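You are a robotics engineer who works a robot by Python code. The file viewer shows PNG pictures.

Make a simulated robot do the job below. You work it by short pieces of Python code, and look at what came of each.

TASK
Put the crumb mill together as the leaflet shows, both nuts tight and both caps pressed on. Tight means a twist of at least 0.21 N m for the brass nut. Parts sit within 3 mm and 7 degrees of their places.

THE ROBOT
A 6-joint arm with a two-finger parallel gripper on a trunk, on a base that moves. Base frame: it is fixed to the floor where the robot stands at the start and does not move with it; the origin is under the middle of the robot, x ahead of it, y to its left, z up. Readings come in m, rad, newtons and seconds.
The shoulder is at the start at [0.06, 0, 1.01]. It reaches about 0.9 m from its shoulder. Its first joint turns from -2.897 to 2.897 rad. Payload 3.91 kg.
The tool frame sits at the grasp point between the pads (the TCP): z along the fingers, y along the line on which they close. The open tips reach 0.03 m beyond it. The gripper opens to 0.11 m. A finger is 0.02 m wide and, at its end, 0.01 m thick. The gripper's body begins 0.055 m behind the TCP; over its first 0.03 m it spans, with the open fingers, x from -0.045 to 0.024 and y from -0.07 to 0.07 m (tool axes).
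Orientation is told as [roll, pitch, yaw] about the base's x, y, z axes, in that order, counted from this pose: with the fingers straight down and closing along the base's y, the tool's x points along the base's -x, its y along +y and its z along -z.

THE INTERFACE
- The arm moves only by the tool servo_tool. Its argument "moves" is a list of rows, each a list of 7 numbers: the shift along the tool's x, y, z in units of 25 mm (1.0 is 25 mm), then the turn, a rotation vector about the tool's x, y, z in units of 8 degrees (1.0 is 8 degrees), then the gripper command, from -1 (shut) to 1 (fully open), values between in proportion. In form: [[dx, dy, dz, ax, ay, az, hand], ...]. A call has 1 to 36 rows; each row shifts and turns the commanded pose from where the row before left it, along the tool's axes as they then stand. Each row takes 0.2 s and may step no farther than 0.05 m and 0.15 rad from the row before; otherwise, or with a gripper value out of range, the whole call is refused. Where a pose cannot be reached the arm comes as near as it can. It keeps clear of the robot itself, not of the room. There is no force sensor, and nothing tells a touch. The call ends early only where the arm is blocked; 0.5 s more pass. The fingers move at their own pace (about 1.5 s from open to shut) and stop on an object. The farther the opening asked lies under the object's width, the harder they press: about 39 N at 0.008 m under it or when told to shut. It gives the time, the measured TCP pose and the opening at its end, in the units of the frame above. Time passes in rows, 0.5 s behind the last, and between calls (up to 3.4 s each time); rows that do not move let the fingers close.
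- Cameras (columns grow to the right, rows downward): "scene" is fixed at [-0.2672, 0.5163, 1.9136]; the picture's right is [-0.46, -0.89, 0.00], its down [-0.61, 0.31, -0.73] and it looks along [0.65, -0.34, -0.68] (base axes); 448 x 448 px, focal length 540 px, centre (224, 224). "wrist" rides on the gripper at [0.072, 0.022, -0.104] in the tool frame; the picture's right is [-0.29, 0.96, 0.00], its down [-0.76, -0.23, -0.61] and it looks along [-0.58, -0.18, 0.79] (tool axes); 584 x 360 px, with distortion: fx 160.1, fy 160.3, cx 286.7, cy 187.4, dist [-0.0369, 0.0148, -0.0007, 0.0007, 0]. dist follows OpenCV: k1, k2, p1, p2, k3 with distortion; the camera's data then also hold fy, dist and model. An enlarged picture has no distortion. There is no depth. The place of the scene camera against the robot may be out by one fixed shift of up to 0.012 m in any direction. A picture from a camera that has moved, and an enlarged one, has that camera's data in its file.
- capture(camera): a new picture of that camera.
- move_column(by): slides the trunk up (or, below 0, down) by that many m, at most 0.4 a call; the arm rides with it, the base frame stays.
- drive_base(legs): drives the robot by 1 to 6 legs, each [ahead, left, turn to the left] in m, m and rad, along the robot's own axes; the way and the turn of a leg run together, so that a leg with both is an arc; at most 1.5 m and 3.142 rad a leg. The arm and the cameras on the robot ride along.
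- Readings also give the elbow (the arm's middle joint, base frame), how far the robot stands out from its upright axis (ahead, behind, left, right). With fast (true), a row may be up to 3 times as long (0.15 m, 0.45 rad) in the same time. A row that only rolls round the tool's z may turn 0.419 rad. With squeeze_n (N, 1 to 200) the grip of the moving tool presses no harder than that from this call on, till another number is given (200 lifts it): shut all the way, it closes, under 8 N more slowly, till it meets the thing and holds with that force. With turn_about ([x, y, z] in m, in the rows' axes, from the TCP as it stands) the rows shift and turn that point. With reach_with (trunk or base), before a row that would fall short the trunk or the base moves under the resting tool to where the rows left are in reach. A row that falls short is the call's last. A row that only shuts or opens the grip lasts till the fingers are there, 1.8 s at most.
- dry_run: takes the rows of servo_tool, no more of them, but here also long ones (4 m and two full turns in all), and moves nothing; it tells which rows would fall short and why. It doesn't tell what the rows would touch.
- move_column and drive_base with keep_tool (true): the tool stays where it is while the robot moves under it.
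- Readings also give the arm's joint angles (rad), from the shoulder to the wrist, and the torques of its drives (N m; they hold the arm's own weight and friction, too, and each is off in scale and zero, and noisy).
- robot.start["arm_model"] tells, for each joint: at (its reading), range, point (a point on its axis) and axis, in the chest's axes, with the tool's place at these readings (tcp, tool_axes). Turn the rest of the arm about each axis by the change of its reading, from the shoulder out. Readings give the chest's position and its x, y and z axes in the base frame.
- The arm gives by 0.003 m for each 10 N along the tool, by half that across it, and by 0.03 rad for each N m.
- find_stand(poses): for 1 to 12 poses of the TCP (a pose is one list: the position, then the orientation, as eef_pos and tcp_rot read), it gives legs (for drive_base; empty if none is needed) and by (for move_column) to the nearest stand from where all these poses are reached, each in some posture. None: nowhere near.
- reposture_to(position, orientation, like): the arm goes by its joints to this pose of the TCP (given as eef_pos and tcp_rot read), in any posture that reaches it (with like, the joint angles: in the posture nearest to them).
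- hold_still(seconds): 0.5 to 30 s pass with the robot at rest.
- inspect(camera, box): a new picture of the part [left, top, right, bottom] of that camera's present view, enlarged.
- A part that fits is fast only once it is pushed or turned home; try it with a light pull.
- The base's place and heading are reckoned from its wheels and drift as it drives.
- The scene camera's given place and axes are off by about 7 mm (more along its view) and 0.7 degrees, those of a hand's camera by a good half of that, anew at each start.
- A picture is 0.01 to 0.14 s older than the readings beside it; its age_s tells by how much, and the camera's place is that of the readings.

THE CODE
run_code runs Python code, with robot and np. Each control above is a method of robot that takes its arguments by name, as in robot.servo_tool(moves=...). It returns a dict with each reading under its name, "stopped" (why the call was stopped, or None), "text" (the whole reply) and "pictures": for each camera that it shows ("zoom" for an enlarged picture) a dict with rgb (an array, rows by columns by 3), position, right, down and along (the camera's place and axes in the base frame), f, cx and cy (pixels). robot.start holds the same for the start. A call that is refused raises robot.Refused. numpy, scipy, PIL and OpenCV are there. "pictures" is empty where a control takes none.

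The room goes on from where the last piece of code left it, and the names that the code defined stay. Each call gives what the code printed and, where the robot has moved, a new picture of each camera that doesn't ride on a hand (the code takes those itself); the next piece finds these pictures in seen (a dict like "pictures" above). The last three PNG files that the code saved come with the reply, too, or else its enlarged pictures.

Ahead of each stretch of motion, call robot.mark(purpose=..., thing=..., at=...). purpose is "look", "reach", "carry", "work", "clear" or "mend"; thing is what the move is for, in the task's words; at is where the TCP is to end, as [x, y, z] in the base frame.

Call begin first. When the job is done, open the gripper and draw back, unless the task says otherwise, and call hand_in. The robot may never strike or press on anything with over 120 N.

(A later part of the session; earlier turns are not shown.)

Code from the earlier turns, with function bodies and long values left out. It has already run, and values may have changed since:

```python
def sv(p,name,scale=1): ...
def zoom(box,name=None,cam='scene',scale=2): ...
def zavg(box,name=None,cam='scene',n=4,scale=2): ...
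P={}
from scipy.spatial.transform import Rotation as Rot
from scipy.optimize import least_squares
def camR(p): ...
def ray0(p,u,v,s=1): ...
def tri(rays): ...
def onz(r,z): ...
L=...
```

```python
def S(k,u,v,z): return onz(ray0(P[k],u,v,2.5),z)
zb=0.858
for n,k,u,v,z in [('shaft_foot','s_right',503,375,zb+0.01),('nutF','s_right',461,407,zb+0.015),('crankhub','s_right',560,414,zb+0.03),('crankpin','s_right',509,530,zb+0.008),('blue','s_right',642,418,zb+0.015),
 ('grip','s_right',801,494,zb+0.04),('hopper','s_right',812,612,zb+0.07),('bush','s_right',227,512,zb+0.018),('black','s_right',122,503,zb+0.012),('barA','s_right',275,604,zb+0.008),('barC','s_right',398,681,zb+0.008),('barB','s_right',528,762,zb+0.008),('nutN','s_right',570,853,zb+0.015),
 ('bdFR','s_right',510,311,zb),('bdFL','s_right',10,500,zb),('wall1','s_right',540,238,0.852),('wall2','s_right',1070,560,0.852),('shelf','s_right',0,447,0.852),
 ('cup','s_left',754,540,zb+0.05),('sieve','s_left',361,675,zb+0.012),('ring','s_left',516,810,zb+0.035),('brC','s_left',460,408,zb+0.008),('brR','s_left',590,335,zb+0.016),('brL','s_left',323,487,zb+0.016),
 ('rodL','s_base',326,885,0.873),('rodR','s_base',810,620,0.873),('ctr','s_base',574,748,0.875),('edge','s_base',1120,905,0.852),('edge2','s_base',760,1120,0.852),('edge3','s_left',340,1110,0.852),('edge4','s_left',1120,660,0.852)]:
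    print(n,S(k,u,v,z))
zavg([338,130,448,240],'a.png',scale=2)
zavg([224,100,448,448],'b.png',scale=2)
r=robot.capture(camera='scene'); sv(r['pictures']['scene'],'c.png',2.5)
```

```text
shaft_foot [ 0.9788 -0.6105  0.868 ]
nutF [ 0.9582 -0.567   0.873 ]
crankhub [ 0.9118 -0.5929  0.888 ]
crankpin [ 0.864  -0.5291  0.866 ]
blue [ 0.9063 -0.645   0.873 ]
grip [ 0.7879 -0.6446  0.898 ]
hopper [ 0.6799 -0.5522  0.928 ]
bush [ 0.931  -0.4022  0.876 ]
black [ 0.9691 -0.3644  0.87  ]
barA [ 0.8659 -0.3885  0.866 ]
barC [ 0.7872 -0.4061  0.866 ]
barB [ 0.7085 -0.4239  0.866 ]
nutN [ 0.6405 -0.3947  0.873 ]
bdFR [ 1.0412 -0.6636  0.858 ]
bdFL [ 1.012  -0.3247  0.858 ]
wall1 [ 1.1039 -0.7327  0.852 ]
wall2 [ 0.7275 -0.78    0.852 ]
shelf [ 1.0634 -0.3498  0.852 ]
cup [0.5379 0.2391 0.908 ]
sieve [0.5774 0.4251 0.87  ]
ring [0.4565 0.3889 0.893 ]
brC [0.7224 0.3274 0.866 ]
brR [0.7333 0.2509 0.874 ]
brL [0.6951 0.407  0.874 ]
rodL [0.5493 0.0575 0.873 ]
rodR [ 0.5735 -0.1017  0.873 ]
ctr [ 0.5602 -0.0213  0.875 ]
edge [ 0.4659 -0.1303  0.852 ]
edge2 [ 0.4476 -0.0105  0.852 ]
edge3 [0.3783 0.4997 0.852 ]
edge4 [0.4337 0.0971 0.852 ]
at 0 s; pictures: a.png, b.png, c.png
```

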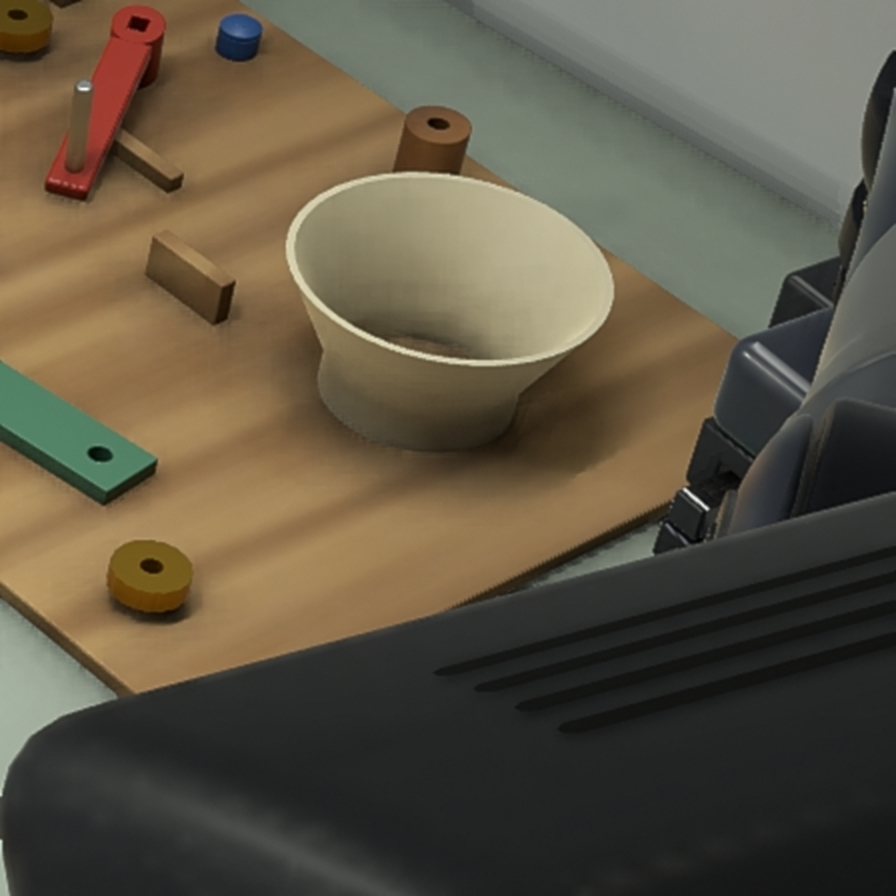

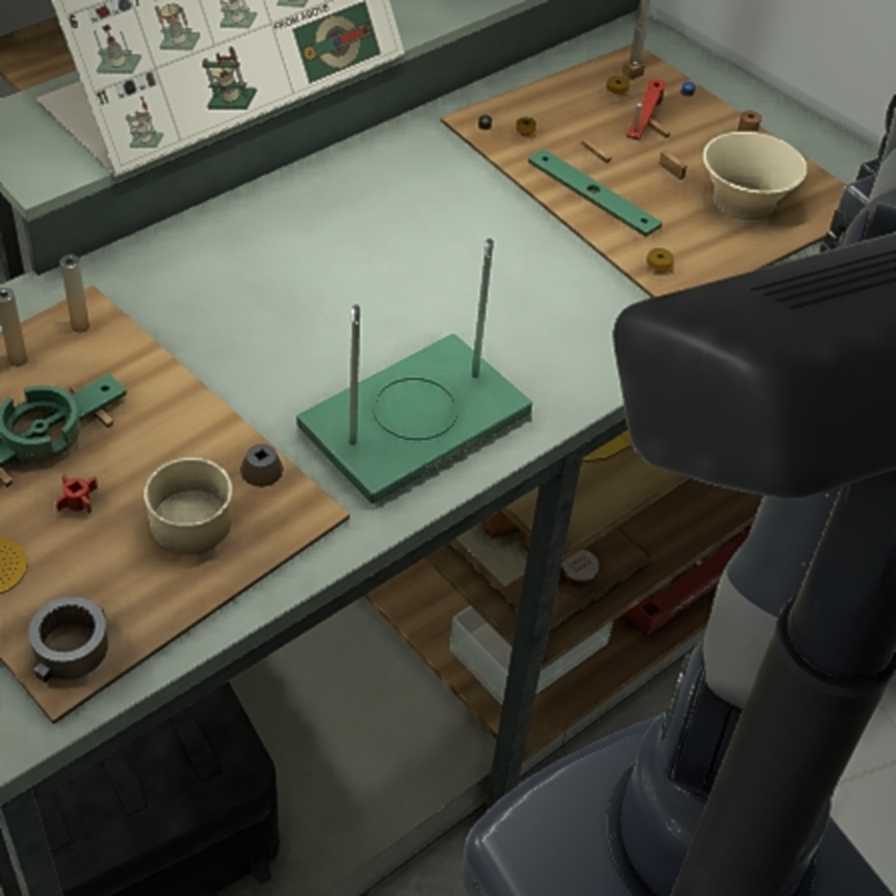

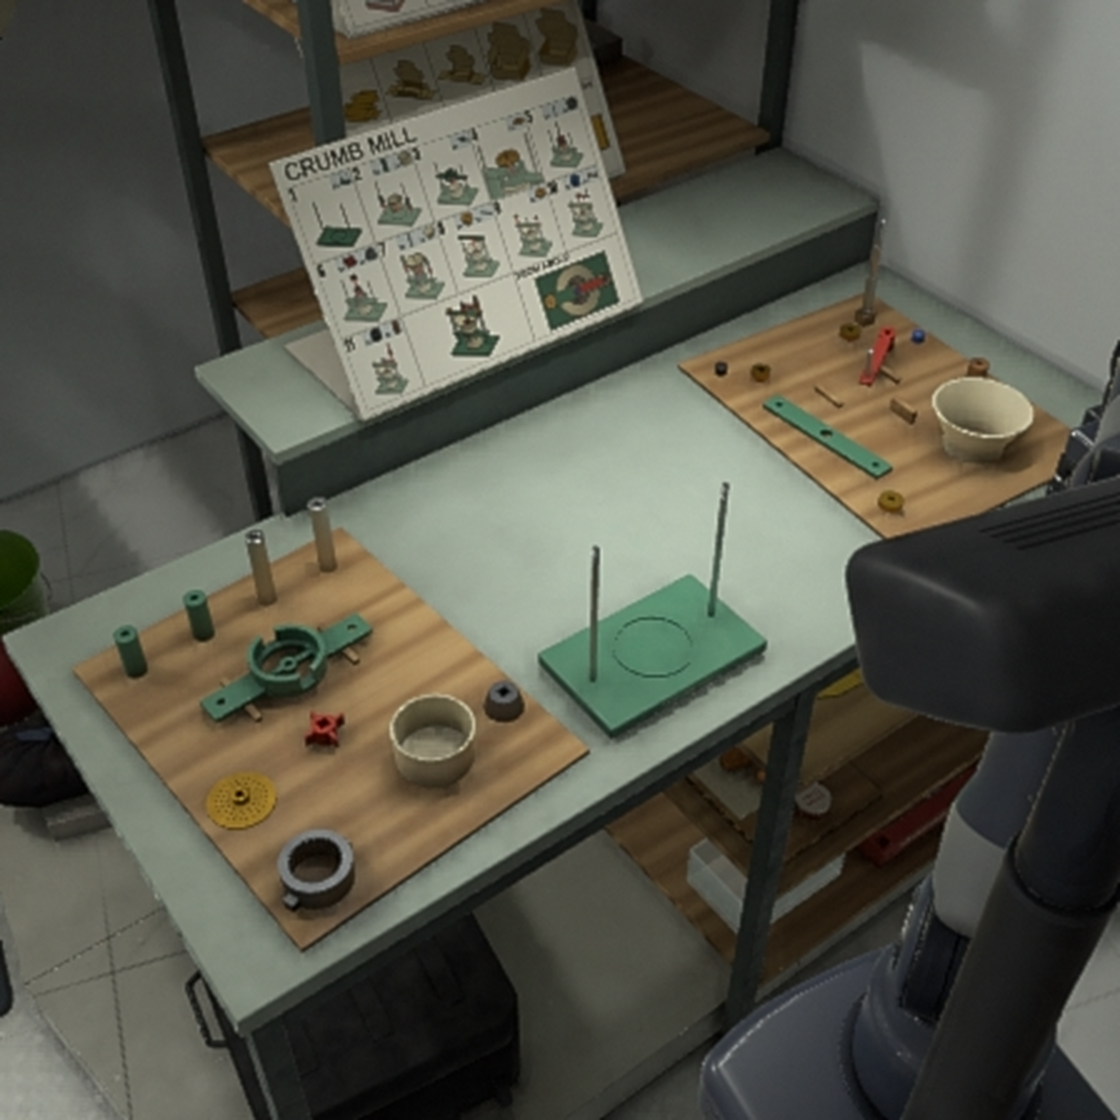

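```python
import pickle
def sbox(cx,cy,w=75): 
    l=int(min(max(cx-w/2,0),448-w));t=int(min(max(cy-w/2,0),448-w)); return [l,t,l+w,t+w]
for n,(u,v) in dict(spac=(67,255),tubes=(117,218),bridge=(115,266),redsv=(112,306),ring=(126,346),cupcone=(183,290),rodL=(245,247),rodR=(280,226),baseC=(258,262),bush=(305,160),bar=(332,178),hop=(390,165),shaft=(348,122)).items():
    P['s0_'+n]=zavg(sbox(u,v),None,n=5)
sv(P['s0_bridge'],'a.png',2.5);sv(P['s0_redsv'],'b.png',2.5);sv(P['s0_ring'],'c.png',2.5)
```

```text
at 0 s; pictures: a.png, b.png, c.png
```

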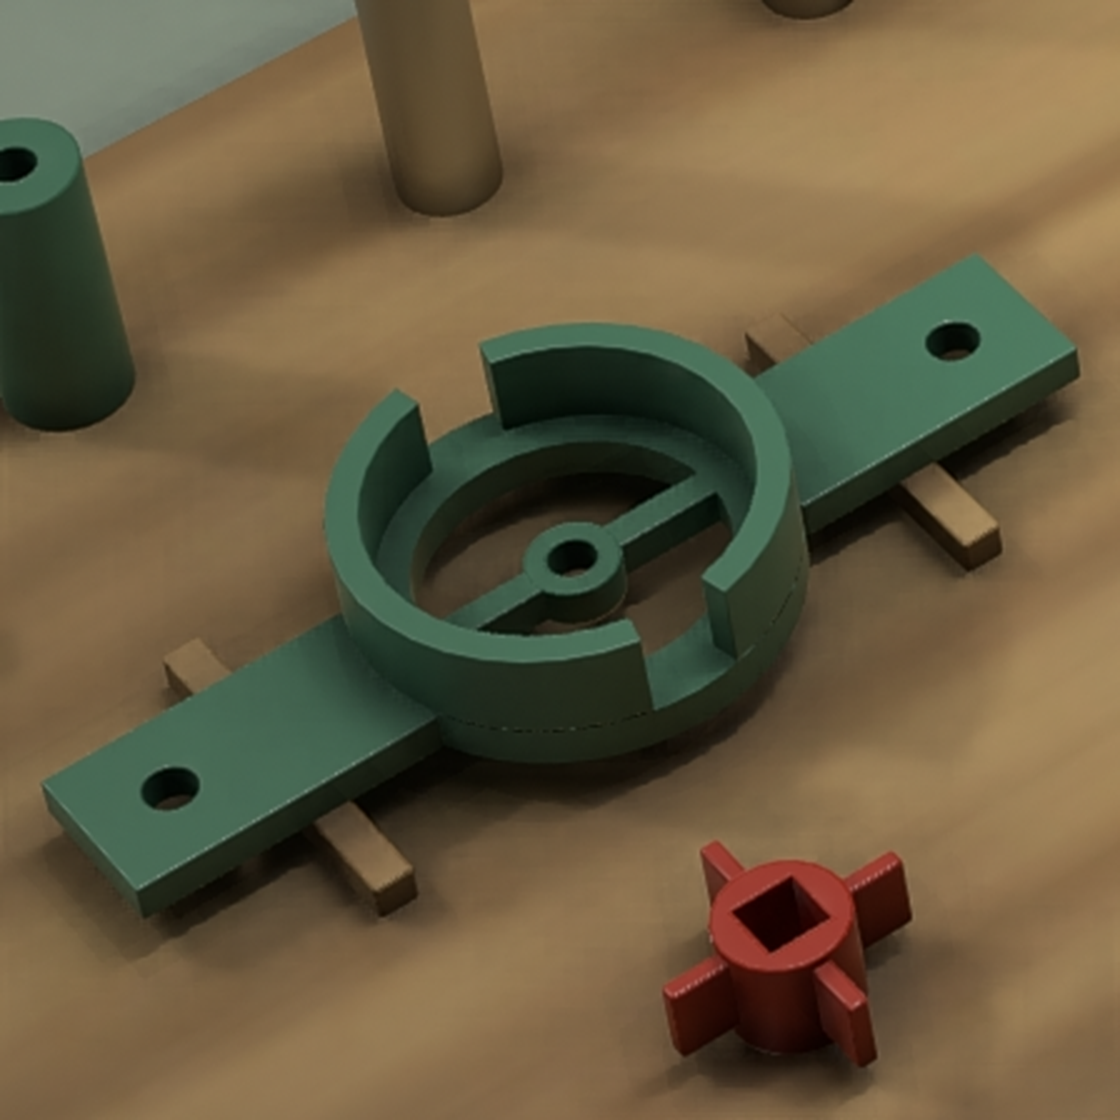

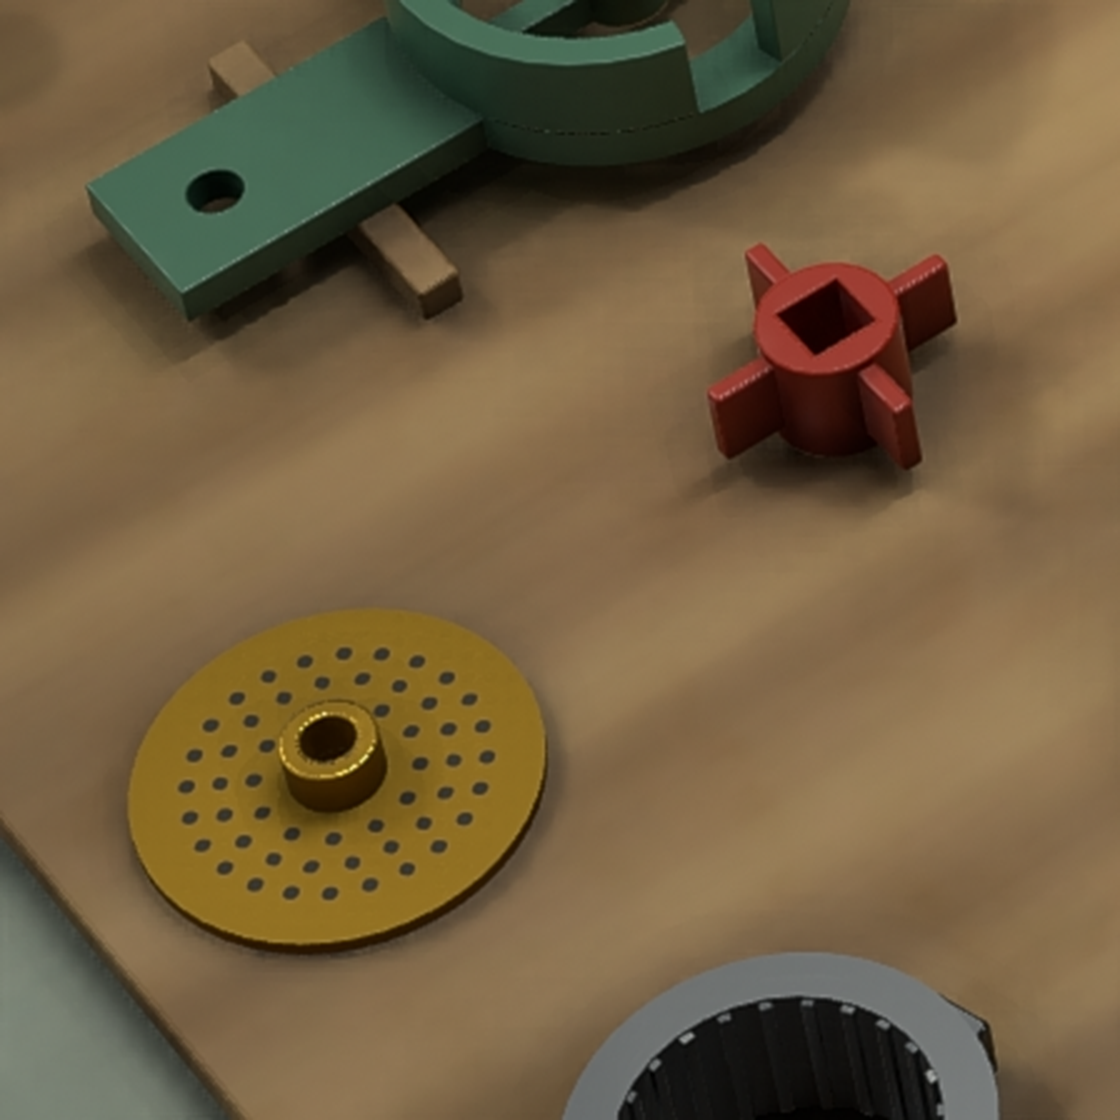

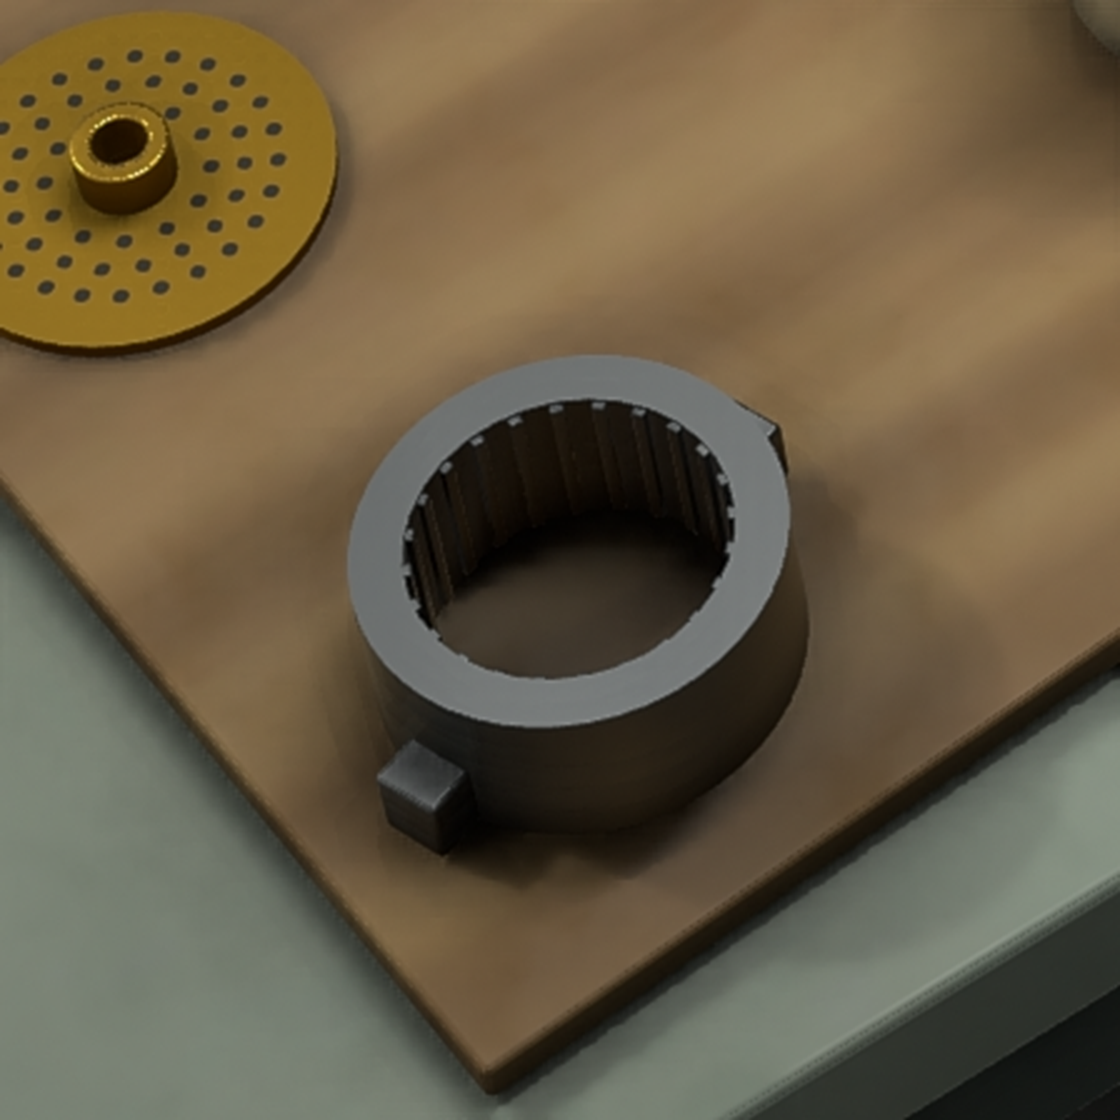

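```python
sv(P['s0_cupcone'],'a.png',2.5);sv(P['s0_spac'],'b.png',2.5);sv(P['s0_bush'],'c.png',2.5)
```

```text
at 0 s; pictures: a.png, b.png, c.png
```

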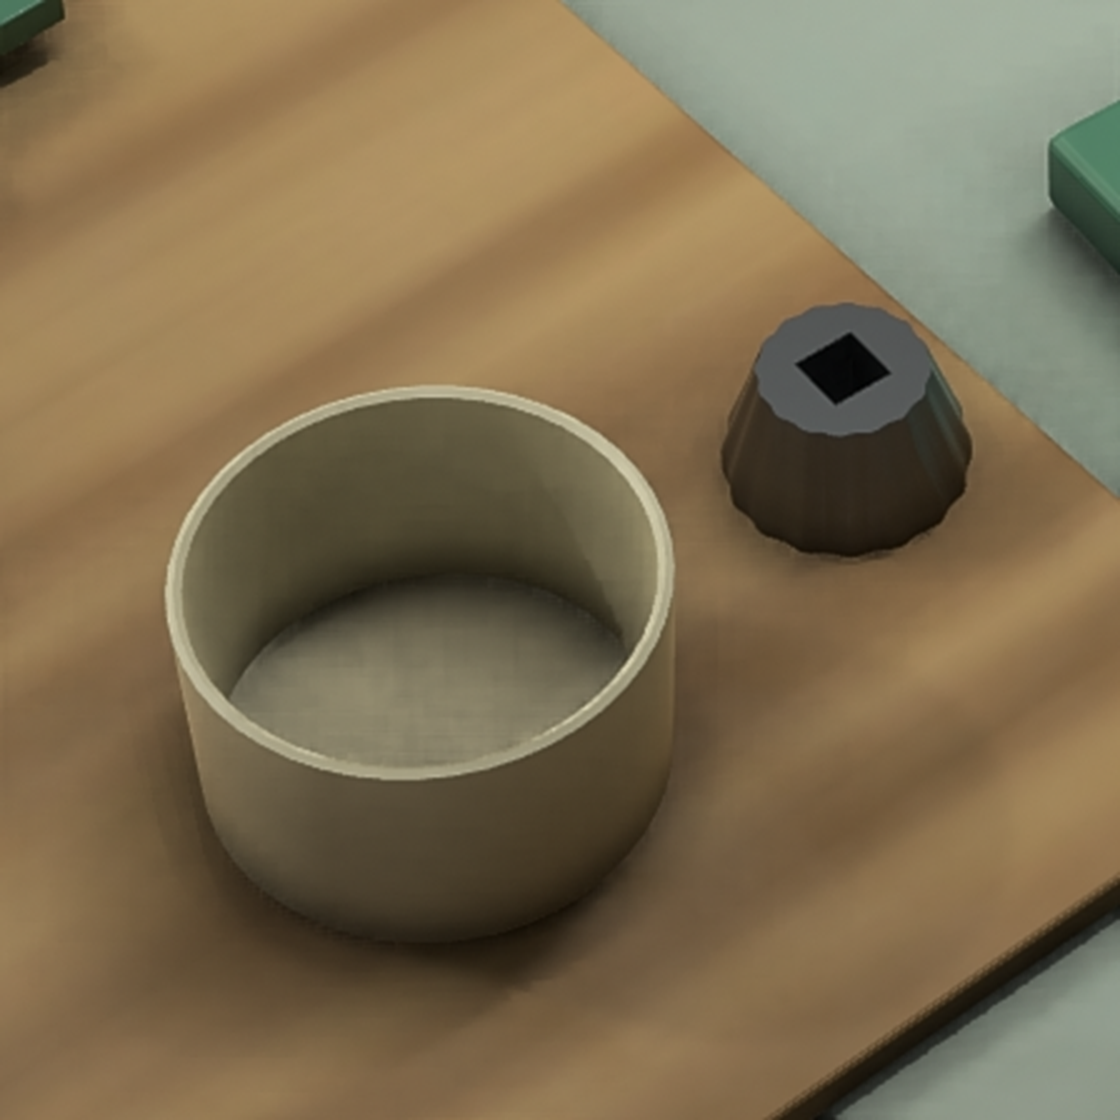

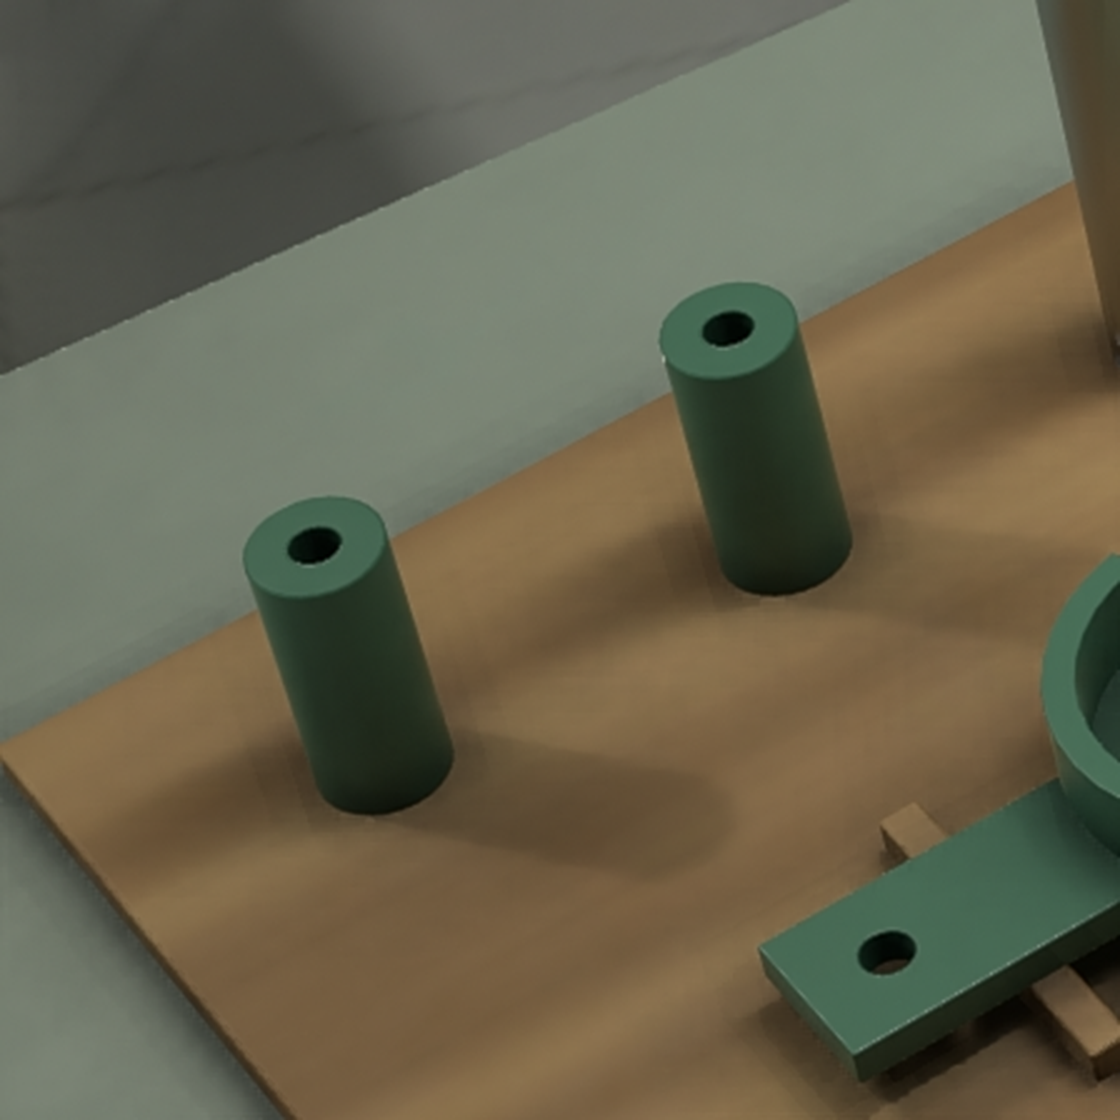

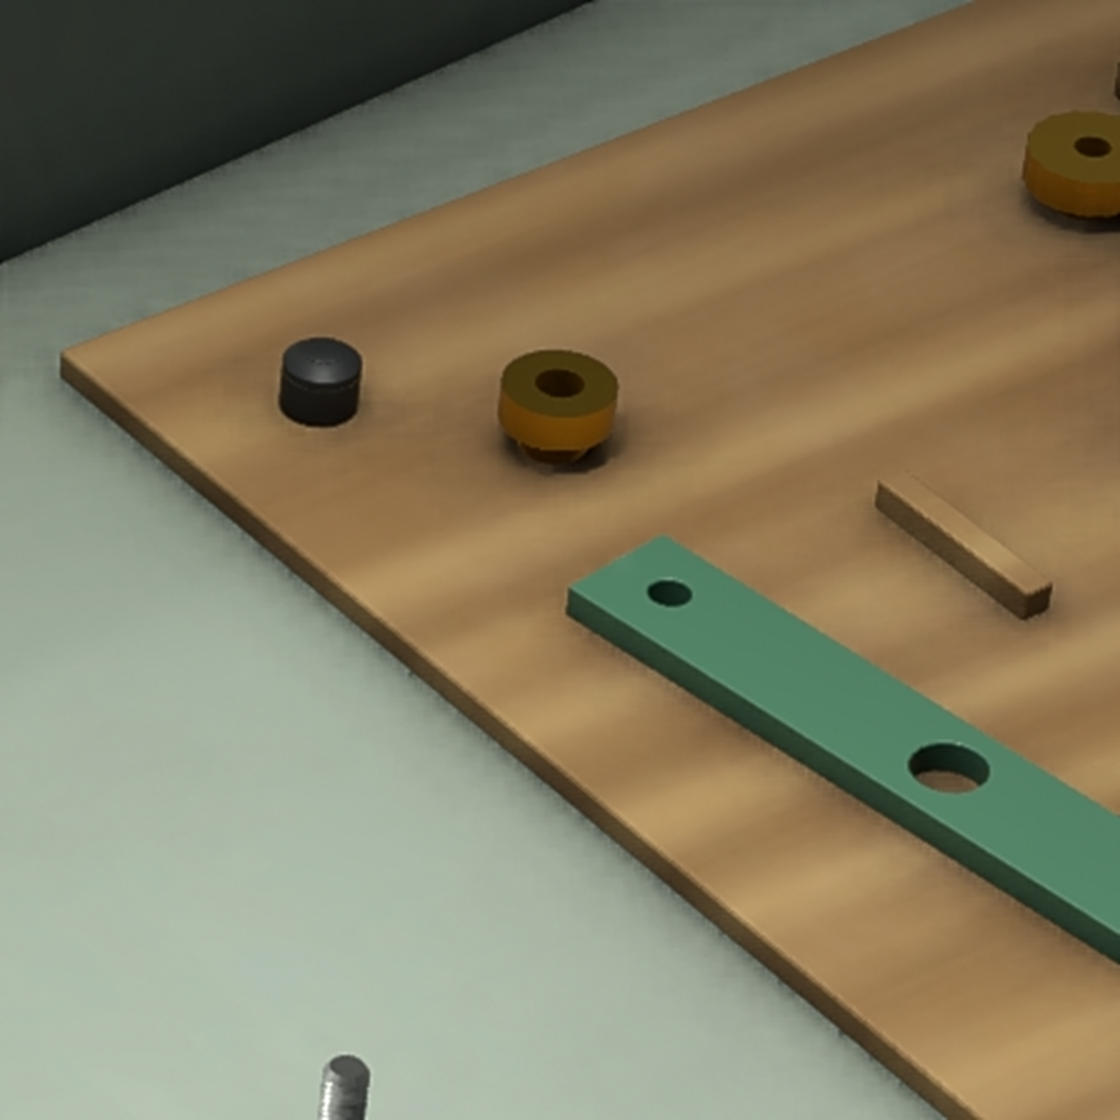

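```python
R0=np.diag([-1.,1,-1]); D=np.pi/180
def RR(rpy): return Rot.from_euler('xyz',rpy).as_matrix()@R0
def rpy_of(R): return Rot.from_matrix(R@R0.T).as_euler('xyz')
def ori(yaw,tilt=0,roll=0): return RR([roll*D,-tilt*D,yaw*D])   # tilt>0: fingers point forward along yaw
def Rz(a): return Rot.from_rotvec([0,0,a]).as_matrix()
AM=robot.start['arm_model']; JI=[0,1,3,4,5,6]
_at=np.array(AM['at']);_pt=np.array(AM['point']);_ax=np.array(AM['axis']);_rg=np.array(AM['range'])
def fk(q,full=False):
    R=np.eye(3);t=np.zeros(3);pts=[]
    for i in JI:
        pts.append(R@_pt[i]+t)
        Ri=Rot.from_rotvec(_ax[i]/np.linalg.norm(_ax[i])*(q[i]-_at[i])).as_matrix()
        t=R@(_pt[i]-Ri@_pt[i])+t; R=R@Ri
    out=(R@np.array(AM['tcp'])+t, R@np.array(AM['tool_axes']).T)
    return out+(np.array(pts),) if full else out
def ik(p,R,q0,chest,head=0):
    pc=Rz(-head)@(np.array(p)-chest);Rc=Rz(-head)@R
    def res(x):
        q=np.zeros(7);q[JI]=x;pp,RR_=fk(q)
        return np.r_[pp-pc,0.2*Rot.from_matrix(RR_@Rc.T).as_rotvec()]
    s=least_squares(res,np.clip(np.array(q0)[JI],_rg[JI,0]+1e-4,_rg[JI,1]-1e-4),bounds=(_rg[JI,0],_rg[JI,1]))
    q=np.zeros(7);q[JI]=s.x
    return q,float(np.linalg.norm(s.fun))
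ST={'r':robot.start}
def pose(r=None):
    r=r or ST['r']; return np.array(r['eef_pos']),RR(r['tcp_rot'])
q0=robot.start['joint angles']
for chest in ([0.10,0,1.01],[0.10,0,0.9],[0.11,0.03,0.92]):
    print(chest)
    for n,p,R in [('cup',[0.538,0.239,0.91],ori(8)),('cupplace',[0.56,-0.02,0.93],ori(8)),('over',[0.56,-0.02,1.13],ori(8)),('sp2',[0.775,0.467,0.91],ori(35,42)),('sp1',[0.79,0.39,0.91],ori(30,42)),('rodLtop',[0.54,0.057,1.13],ori(8,42)),('rodLbot',[0.54,0.057,0.93],ori(8,42)),('rodRbot',[0.563,-0.1,0.93],ori(-10,42)),('rodRtop',[0.563,-0.1,1.13],ori(-10,42)),('bridge',[0.72,0.327,0.91],ori(14)),('ring',[0.456,0.389,0.91],ori(30))]:
        q,e=ik(p,R,q0,np.array(chest)); print(' ',n,q.round(2),round(e,4))
P['w0_fL']=zavg([205,155,305,225],'a.png',cam='wrist',scale=2)
P['w0_fR']=zavg([335,135,445,210],'b.png',cam='wrist',scale=2)
```

```text
[0.1, 0, 1.01]
  cup [-0.56  0.61  0.    1.55  0.    0.99  0.42] 0.0
  cupplace [ 0.05  0.47  0.    1.69  0.    0.98 -0.19] 0.0
  over [ 0.05  0.26  0.    1.32  0.    1.56 -0.19] 0.0
  sp2 [-0.66  1.16  0.    0.7  -0.06  0.56  0.08] 0.0
  sp1 [-0.56  1.06  0.    0.89 -0.06  0.46  0.08] 0.0
  rodLtop [-0.15 -0.14  0.    1.87 -0.01  0.67  0.02] 0.0
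  rodLbot [-0.15  0.27  0.    2.22  0.1  -0.09 -0.09] 0.0
  rodRbot [ 0.28  0.34  0.    2.13  2.25  0.09 -2.33] 0.0
  rodRtop [ 0.28 -0.04  0.    1.8   0.11  0.66 -0.17] 0.0
  bridge [-0.53  1.15  0.    0.55  0.    1.44  0.28] 0.0
  ring [-0.92  0.7   0.    1.39  0.    1.05  0.4 ] 0.0
[0.1, 0, 0.9]
  cup [-0.56  0.46  0.    1.4   0.    1.28  0.42] 0.0
  cupplace [ 0.05  0.32  0.    1.53  0.    1.3  -0.19] 0.0
  over [ 0.05  0.28  0.    0.97  0.    1.89 -0.19] 0.0
  sp2 [-0.66  1.05  0.    0.56 -0.04  0.79  0.06] 0.0
  sp1 [-0.56  0.94  0.    0.78 -0.04  0.7   0.06] 0.0
  rodLtop [-0.15 -0.16  0.    1.56 -0.01  1.01  0.02] 0.0
  rodLbot [-0.15 -0.02  0.    2.07 -0.03  0.36  0.03] 0.0
  rodRbot [ 0.28  0.07  0.    1.99  0.2   0.36 -0.26] 0.0
  rodRtop [ 0.28 -0.08  0.    1.49  0.08  1.   -0.12] 0.0
  bridge [-0.53  1.11  0.    0.3   0.    1.74  0.28] 0.0
  ring [-0.92  0.56  0.    1.24  0.    1.33  0.4 ] 0.0
[0.11, 0.03, 0.92]
  cup [-0.52  0.42  0.    1.52  0.    1.2   0.38] 0.0
  cupplace [ 0.13  0.32  0.    1.59  0.    1.23 -0.27] 0.0
  over [ 0.13  0.25  0.    1.07  0.    1.82 -0.27] 0.0
  sp2 [-0.63  0.97  0.    0.77 -0.02  0.66  0.03] 0.0
  sp1 [-0.53  0.88  0.    0.94 -0.    0.59  0.  ] 0.0
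  rodLtop [-0.03 -0.2   0.    1.65  0.09  0.97 -0.13] 0.0
  rodLbot [-0.03 -0.02  0.    2.14  0.24  0.3  -0.31] 0.0
  rodRbot [ 0.39  0.11  0.    2.02  0.47  0.33 -0.61] 0.0
  rodRtop [ 0.39 -0.08  0.    1.55  0.18  0.95 -0.27] 0.0
  bridge [-0.49  1.    0.    0.57  0.    1.58  0.25] 0.0
  ring [-0.9   0.51  0.    1.39  0.    1.24  0.37] 0.0
at 0 s; pictures: a.png, b.png
```

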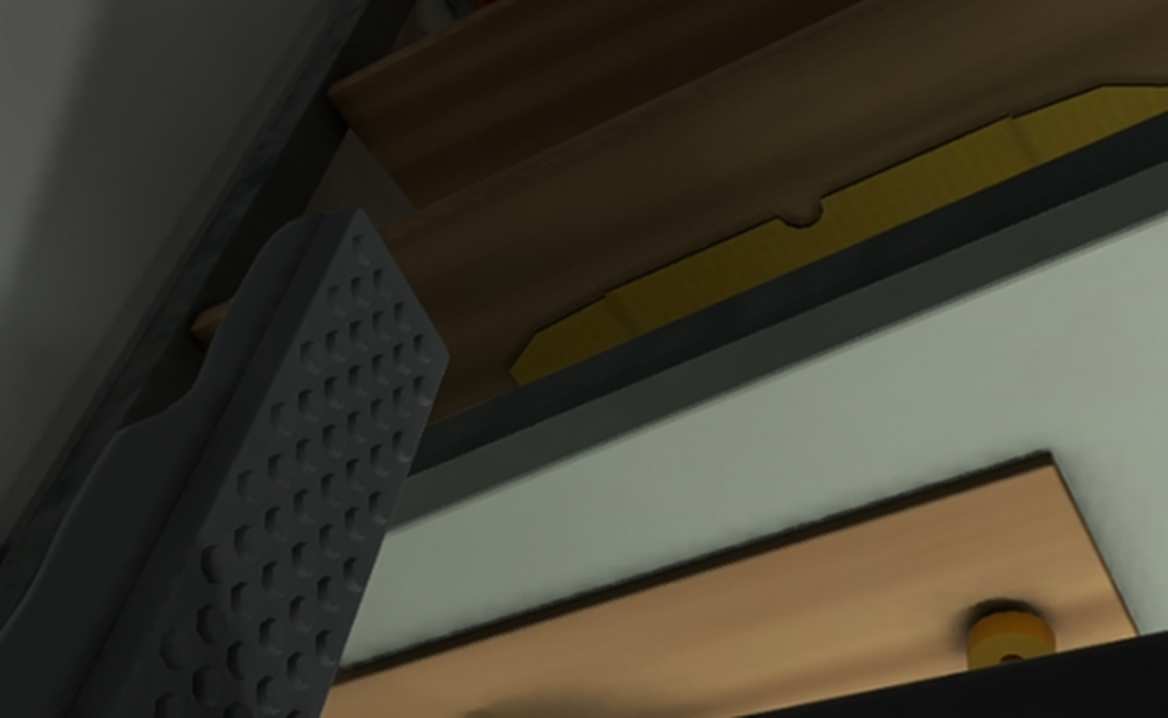

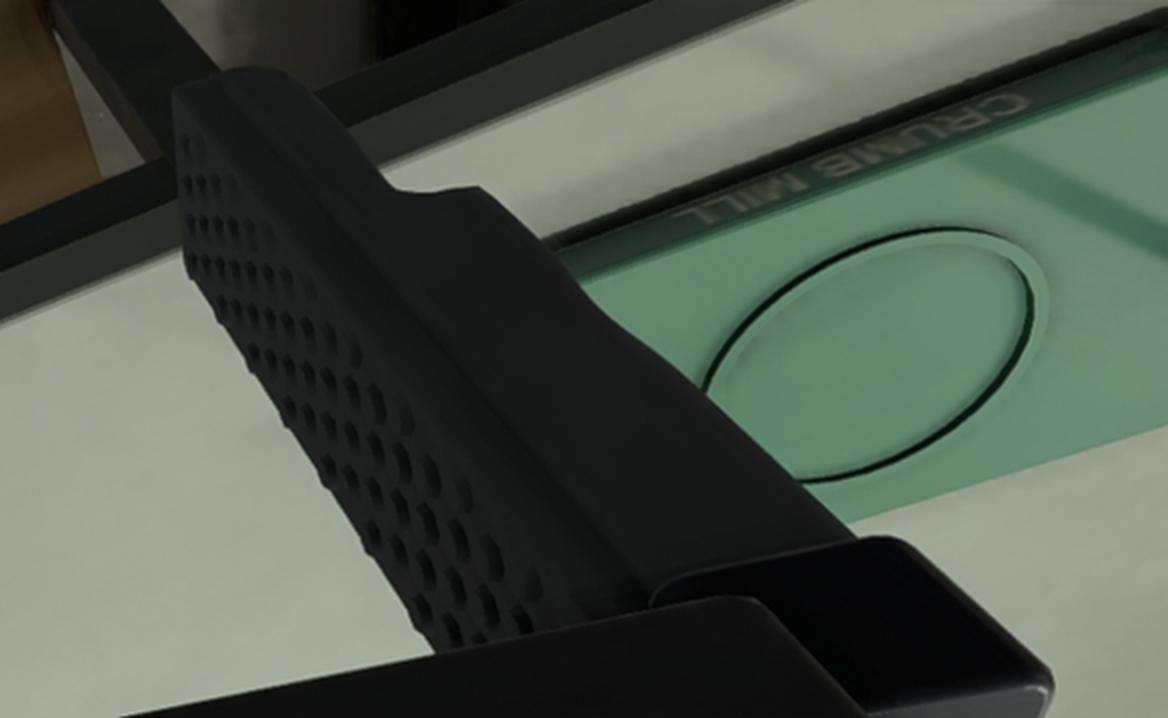

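```python
p,R=pose()
for k,u,v,y in [('w0_fL',362,209,-.055),('w0_fL',449,356,-.055),('w0_fL',330,690,-.055),('w0_fR',172,92,.055),('w0_fR',186,275,.055),('w0_fR',436,652,.055)]:
    o,d=ray0(P[k],u,v,2);o=R.T@(o-p);d=R.T@d;print(k,o+d*(y-o[1])/d[1])
print(o)
def show(r):
    ST['r']=r
    print('t',r['time'],'stop',r['stopped'],'pos',r['eef_pos'],'rpy',(np.array(r['tcp_rot'])/D).round(2),'open',r['opening'],'\n q',r['joint angles'],'tq',r['joint torques'],'base',r['robot x, y, heading'],'chest',r['chest position'])
robot.mark(purpose='reach',thing='cup',at=[0.538,0.239,0.91])
r=robot.drive_base(legs=[[0.10,0.02,0]]);show(r)
r=robot.move_column(by=-0.09);show(r)
print(r['text'])
```

```text
w0_fL [ 0.0028 -0.055   0.0303]
w0_fL [-0.0162 -0.055   0.03  ]
w0_fL [-0.0165 -0.055  -0.0147]
w0_fR [0.0086 0.055  0.0195]
w0_fR [-0.0099  0.055   0.0193]
w0_fR [-0.0084  0.055  -0.0332]
[ 0.0715  0.0223 -0.1047]
t 1.5 stop None pos [0.4121, -0.2903, 1.1192] rpy [0.06 0.   0.  ] open 0.1102 
 q [0.89, 0.26, 0.0, 1.354, 0.0, 1.527, -0.89] tq [0.79, -11.56, 0.71, -8.29, -0.23, 0.09, -0.1] base [0.1012, 0.0228, -0.002] chest [0.0998, 0.0195, 1.0098]
t 3.1 stop None pos [0.4107, -0.2896, 1.0305] rpy [0.06 0.   0.  ] open 0.1102 
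 q [0.89, 0.26, 0.0, 1.353, 0.0, 1.527, -0.89] tq [0.34, -11.42, 0.43, -7.32, -0.24, -0.03, -0.14] base [0.1012, 0.0229, -0.002] chest [0.0991, 0.02, 0.9198]
time: 3.1
eef_pos: [0.4107, -0.2896, 1.0305]
tcp_rot: [0.001, 0.0, 0.0]
opening: 0.1102
joint angles: [0.89, 0.26, 0.0, 1.353, 0.0, 1.527, -0.89]
joint torques: [0.34, -11.42, 0.43, -7.32, -0.24, -0.03, -0.14]
elbow: [0.2012, -0.0274, 1.2799]
trunk travel left (down, up): [-0.36, 0.23]
robot x, y, heading: [0.1012, 0.0229, -0.002]
stands out: [0.365, 0.296, 0.296, 0.38]
chest position: [0.0991, 0.02, 0.9198]
chest axes: [[1.0, 0.0004, -0.0002], [-0.0004, 1.0, 0.0001], [0.0002, -0.0001, 1.0]]
at 3 s; pictures: scene
```

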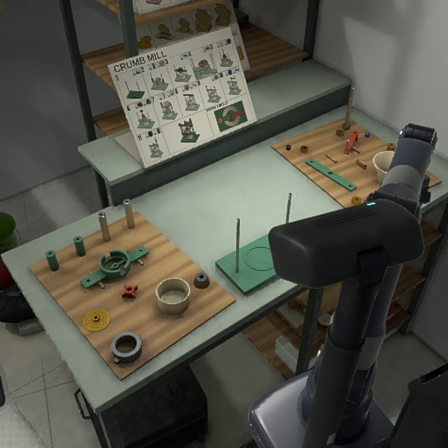

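```python
LOG=[]
CM={'p':np.array([0.4099,-0.2901,1.03]),'R':ori(-0.02),'o':0.11}
def plan(wps,smooth=0.5):
    # wps: dicts p,R,o,v (m/s), w (rad/s), wait (s)
    p,R,o=CM['p'].copy(),CM['R'].copy(),CM['o']
    dt=0.01; Ps=[p];Qs=[Rot.from_matrix(R).as_quat()];Os=[o]
    for w in wps:
        p1=np.array(w.get('p',p),float);R1=w.get('R',R);o1=w.get('o',o)
        rv=Rot.from_matrix(R1@R.T).as_rotvec()
        T=max(np.linalg.norm(p1-p)/w.get('v',0.18),np.linalg.norm(rv)/w.get('w',0.6),w.get('T',0.0),dt)
        n=int(np.ceil(T/dt)); s=np.arange(1,n+1)/n
        Ps+=list(p+np.outer(s,p1-p));Os+=list(o+s*(o1-o))
        Qs+=list((Rot.from_rotvec(np.outer(s,rv))*Rot.from_matrix(R)).as_quat())
        p,R,o=p1,R1,o1
    Qs=np.array(Qs)
    for i in range(1,len(Qs)):
        if Qs[i]@Qs[i-1]<0: Qs[i]*=-1
    X=np.c_[np.array(Ps),Qs,Os];k=max(int(smooth/dt),1)
    X=np.r_[np.repeat(X[:1],k-1,0),X,np.repeat(X[-1:],k-1,0)]
    X=np.array([np.convolve(X[:,j],np.ones(k)/k,'valid') for j in range(8)]).T
    n=max(int(np.ceil((len(X)-1)*dt/0.2-1e-6)),1)
    ts=np.arange(1,n+1)/n*(len(X)-1)
    X=np.array([np.interp(ts,np.arange(len(X)),X[:,j]) for j in range(8)]).T
    return [(x[:3],Rot.from_quat(x[3:7]).as_matrix(),x[7]) for x in X]
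def torows(path):
    p,R=CM['p'],CM['R'];rows=[]
    for p1,R1,o in path:
        rows.append([float(v) for v in np.r_[R.T@(p1-p)/0.025,Rot.from_matrix(R.T@R1).as_rotvec()/(8*D),np.clip(o/0.055-1,-1,1)]]);p,R=p1,R1
    return rows
def report(r,quiet=False):
    ST['r']=r;p,R=pose(r)
    ep=(p-CM['p'])*1000;er=Rot.from_matrix(R@CM['R'].T).as_rotvec()/D
    LOG.append(dict(r={k:v for k,v in r.items() if k not in('pictures','text')},p=CM['p'].copy(),R=CM['R'].copy(),o=CM['o']))
    if not quiet: print('#%d t'%(len(LOG)-1),r['time'],'STOP '+str(r['stopped']) if r['stopped'] else '','cmd',CM['p'],'err mm',ep.round(1),'deg',er.round(2),'open',r['opening'],'\n   q',r['joint angles'],'tq',r['joint torques'],'chest',r['chest position'])
def runpath(path,quiet=False,**kw):
    while path:
        n=len(path) if len(path)<=36 else min(36,(len(path)+1)//2 if len(path)<=72 else 36)
        seg,path=path[:n],path[n:]
        r=robot.servo_tool(moves=torows(seg),**kw)
        CM['p'],CM['R'],CM['o']=seg[-1][0].copy(),seg[-1][1].copy(),float(seg[-1][2])
        report(r,quiet)
        if r['stopped']: print(r['text']); raise RuntimeError('stopped: '+str(r['stopped']))
    return r
def check(path,verbose=False):
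    r=ST['r'];q=np.array(r['joint angles']);ch=np.array(r['chest position']);hd=np.arctan2(r['chest axes'][0][1],r['chest axes'][0][0]);worst=0;dq=0;Q=[]
    for p,R,o in path:
        q1,e=ik(p,R,q,ch,hd);worst=max(worst,e);dq=max(dq,np.abs(q1-q).max());q=q1;Q.append(q)
    Q=np.array(Q);print('rows',len(path),'ik err',round(worst,4),'max dq',round(dq,2),'qmin',Q.min(0).round(2),'qmax',Q.max(0).round(2))
    return worst<1e-3 and dq<0.45
def go(*wps,smooth=0.5,quiet=False,chk=True,**kw):
    path=plan(wps,smooth)
    if chk and not check(path): raise RuntimeError('path check failed')
    return runpath(path,quiet,**kw)
def W(p=None,R=None,o=None,**k):
    d=dict(k)
    if p is not None:d['p']=np.array(p,float)
    if R is not None:d['R']=R
    if o is not None:d['o']=o
    return d
def wcap(name=None,scale=2):
    r=robot.capture(camera='wrist');p=r['pictures']['wrist'];p['log']=len(LOG)-1
    if name: sv(p,name,scale)
    return p
def wproj(p,X):
    c=camR(p).T@(np.array(X)-p['position']);x,y=c[0]/c[2],c[1]/c[2];k=[-0.0369,0.0148,-0.0007,0.0007]
    r2=x*x+y*y;g=1+k[0]*r2+k[1]*r2*r2
    return np.array([286.7+160.1*(x*g+2*k[2]*x*y+k[3]*(r2+2*x*x)),187.4+160.3*(y*g+k[2]*(r2+2*y*y)+2*k[3]*x*y)])
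def wz(c,zf=4,name=None,n=3,scale=2):
    if len(c)==3: c=wproj(robot.capture(camera='wrist')['pictures']['wrist'],c)
    w,h=584/zf,360/zf;l=min(max(c[0]-w/2,0),584-w);t=min(max(c[1]-h/2,0),360-h)
    p=zavg([int(round(l)),int(round(t)),int(round(l+w)),int(round(t+h))],name,'wrist',n,scale);p['log']=len(LOG)-1
    return p
report(ST['r'])
r=go(W([0.455,-0.235,1.125],ori(-4,5)),W([0.50,-0.14,1.14],ori(-8,12)))
print(r['pictures'].keys())
P['w1']=wcap('a.png');print({k:v for k,v in P['w1'].items() if k!='rgb'})
```

```text
#0 t 3.1  cmd [ 0.4099 -0.2901  1.03  ] err mm [0.8 0.5 0.5] deg [ 0.06 -0.    0.02] open 0.1102 
   q [0.89, 0.26, 0.0, 1.353, 0.0, 1.527, -0.89] tq [0.34, -11.42, 0.43, -7.32, -0.24, -0.03, -0.14] chest [0.0991, 0.02, 0.9198]
rows 9 ik err 0.0 max dq 0.1 qmin [ 0.48  0.09  0.    1.18  0.    1.54 -0.88] qmax [ 0.88  0.25  0.    1.34  0.07  1.7  -0.33]
#1 t 5.2  cmd [ 0.5  -0.14  1.14] err mm [ 2.6 -0.1  0. ] deg [-0.08  0.21  0.13] open 0.1102 
   q [0.476, 0.094, 0.0, 1.222, 0.066, 1.63, -0.328] tq [0.08, -8.59, 0.55, -8.51, -0.04, -0.14, -0.14] chest [0.0991, 0.0204, 0.9198]
dict_keys([])
{'position': array([ 0.4129, -0.1064,  1.2261]), 'right': array([0.413 , 0.9089, 0.059 ]), 'down': array([ 0.5809, -0.3127,  0.7515]), 'along': array([ 0.7015, -0.276 , -0.6571]), 'f': 160.1, 'cx': 286.7, 'cy': 187.4, 'fy': 160.3, 'dist': array([-0.0369,  0.0148, -0.0007,  0.0007,  0.    ]), 'model': 'radial', 'age_s': 0.048, 'log': 1}
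at 5 s; pictures: scene, a.png
```

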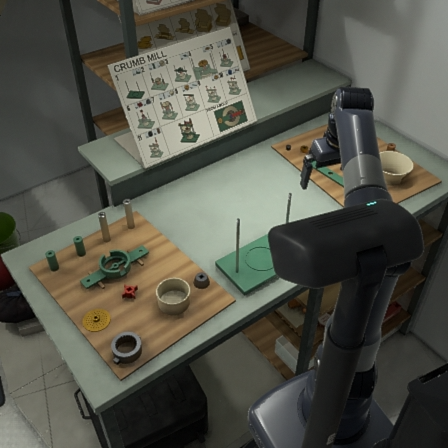

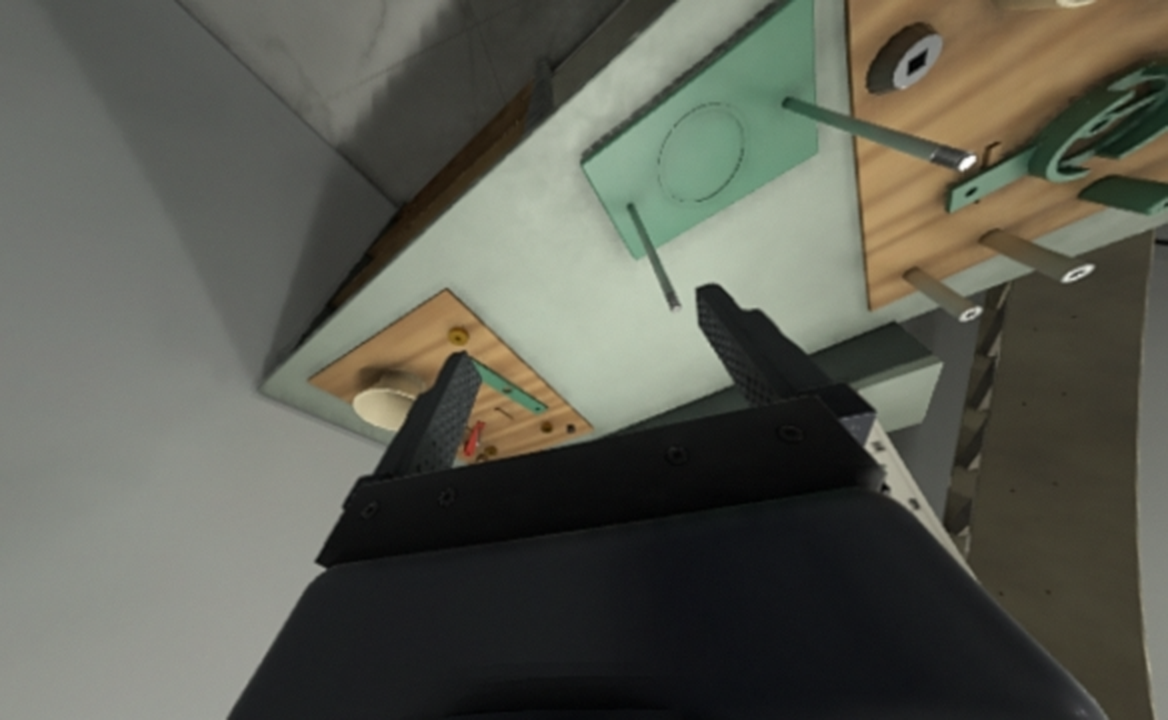

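```python
import time
r=robot.capture(camera='wrist');print(r['text'])
p,R=pose(r);pc=r['pictures']['wrist'];print(R.T@(pc['position']-p),R.T@camR(pc))
VIEWS={}
def tiles(name,zf=4,rows=(0,290),cols=(0,584),n=1):
    w,h=584/zf,360/zf;T=[]
    xs=np.linspace(cols[0],cols[1]-w,max(int(np.ceil((cols[1]-cols[0]-w)/(w*0.75)))+1,1));ys=np.linspace(rows[0],rows[1]-h,max(int(np.ceil((rows[1]-rows[0]-h)/(h*0.7)))+1,1))
    for y in ys:
        for x in xs: T.append(zavg([int(x),int(y),int(x+w),int(y+h)],None,'wrist',n))
    return T
def view(name,zf=4,rows=(0,290),cols=(0,584),n=1,save=None):
    r=robot.capture(camera='wrist');raw=r['pictures']['wrist']
    VIEWS[name]=dict(cam='wrist',raw=raw,tiles=tiles(name,zf,rows,cols,n) if zf else [],r={k:v for k,v in r.items() if k not in('pictures','text')},log=len(LOG)-1,p=CM['p'].copy(),R=CM['R'].copy(),stand=ST.get('stand','A'))
    if save: sv(raw,save,2)
    return VIEWS[name]
t=time.time();v=view('v1',zf=5,save='a.png');print(time.time()-t,len(v['tiles']),[round(t['f']) for t in v['tiles']])
```

```text
taken
Traceback (most recent call last):
  File "code13", line 4, in <module>
    p,R=pose(r);pc=r['pictures']['wrist'];print(R.T@(pc['position']-p),R.T@camR(pc))
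        ~~~~^^^
  File "code10", line 27, in pose
    r=r or ST['r']; return np.array(r['eef_pos']),RR(r['tcp_rot'])
                                    ~^^^^^^^^^^^
KeyError: 'eef_pos'
at 5 s; pictures: none, as the robot has not moved
```

```python
print(r.keys())
p,R=pose();pc=r['pictures']['wrist'];print(R.T@(pc['position']-p),R.T@camR(pc))
print(R0.T@camR(P['w0_a']))
VIEWS={}
def tiles(name,zf=4,rows=(0,290),cols=(0,584),n=1):
    w,h=584/zf,360/zf;T=[]
    xs=np.linspace(cols[0],cols[1]-w,max(int(np.ceil((cols[1]-cols[0]-w)/(w*0.75)))+1,1));ys=np.linspace(rows[0],rows[1]-h,max(int(np.ceil((rows[1]-rows[0]-h)/(h*0.7)))+1,1))
    for y in ys:
        for x in xs: T.append(zavg([int(x),int(y),int(x+w),int(y+h)],None,'wrist',n))
    return T
def view(name,zf=5,rows=(0,290),cols=(0,584),n=1,save=None):
    raw=robot.capture(camera='wrist')['pictures']['wrist']
    VIEWS[name]=dict(cam='wrist',raw=raw,tiles=tiles(name,zf,rows,cols,n) if zf else [],r=LOG[-1]['r'],log=len(LOG)-1,p=CM['p'].copy(),R=CM['R'].copy(),stand=ST.get('stand','A'))
    if save: sv(raw,save,2)
    return VIEWS[name]
t=time.time();v=view('v1');print(time.time()-t,len(v['tiles']),[round(t['f']) for t in v['tiles']])
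print(v['raw']['position'],v['tiles'][-1]['position'])
zavg([280,120,370,210],'a.png',scale=2)
```

```text
dict_keys(['stopped', 'text', 'taken', 'pictures'])
[ 0.0739  0.0209 -0.1034] [[-0.291  -0.7588 -0.5827]
 [ 0.9567 -0.2317 -0.1761]
 [-0.0014 -0.6087  0.7934]]
[[-0.2887 -0.7601 -0.5821]
 [ 0.9574 -0.2298 -0.1747]
 [-0.001  -0.6078  0.7941]]
26.25186038017273 42 [748, 773, 776, 776, 777, 769, 747, 753, 776, 772, 773, 773, 774, 752, 768, 778, 776, 785, 779, 782, 769, 780, 776, 779, 793, 781, 784, 783, 780, 777, 778, 791, 780, 783, 783, 768, 775, 771, 780, 773, 778, 769]
[ 0.4129 -0.1064  1.2261] [ 0.4129 -0.1064  1.2261]
at 5 s; pictures: a.png
```

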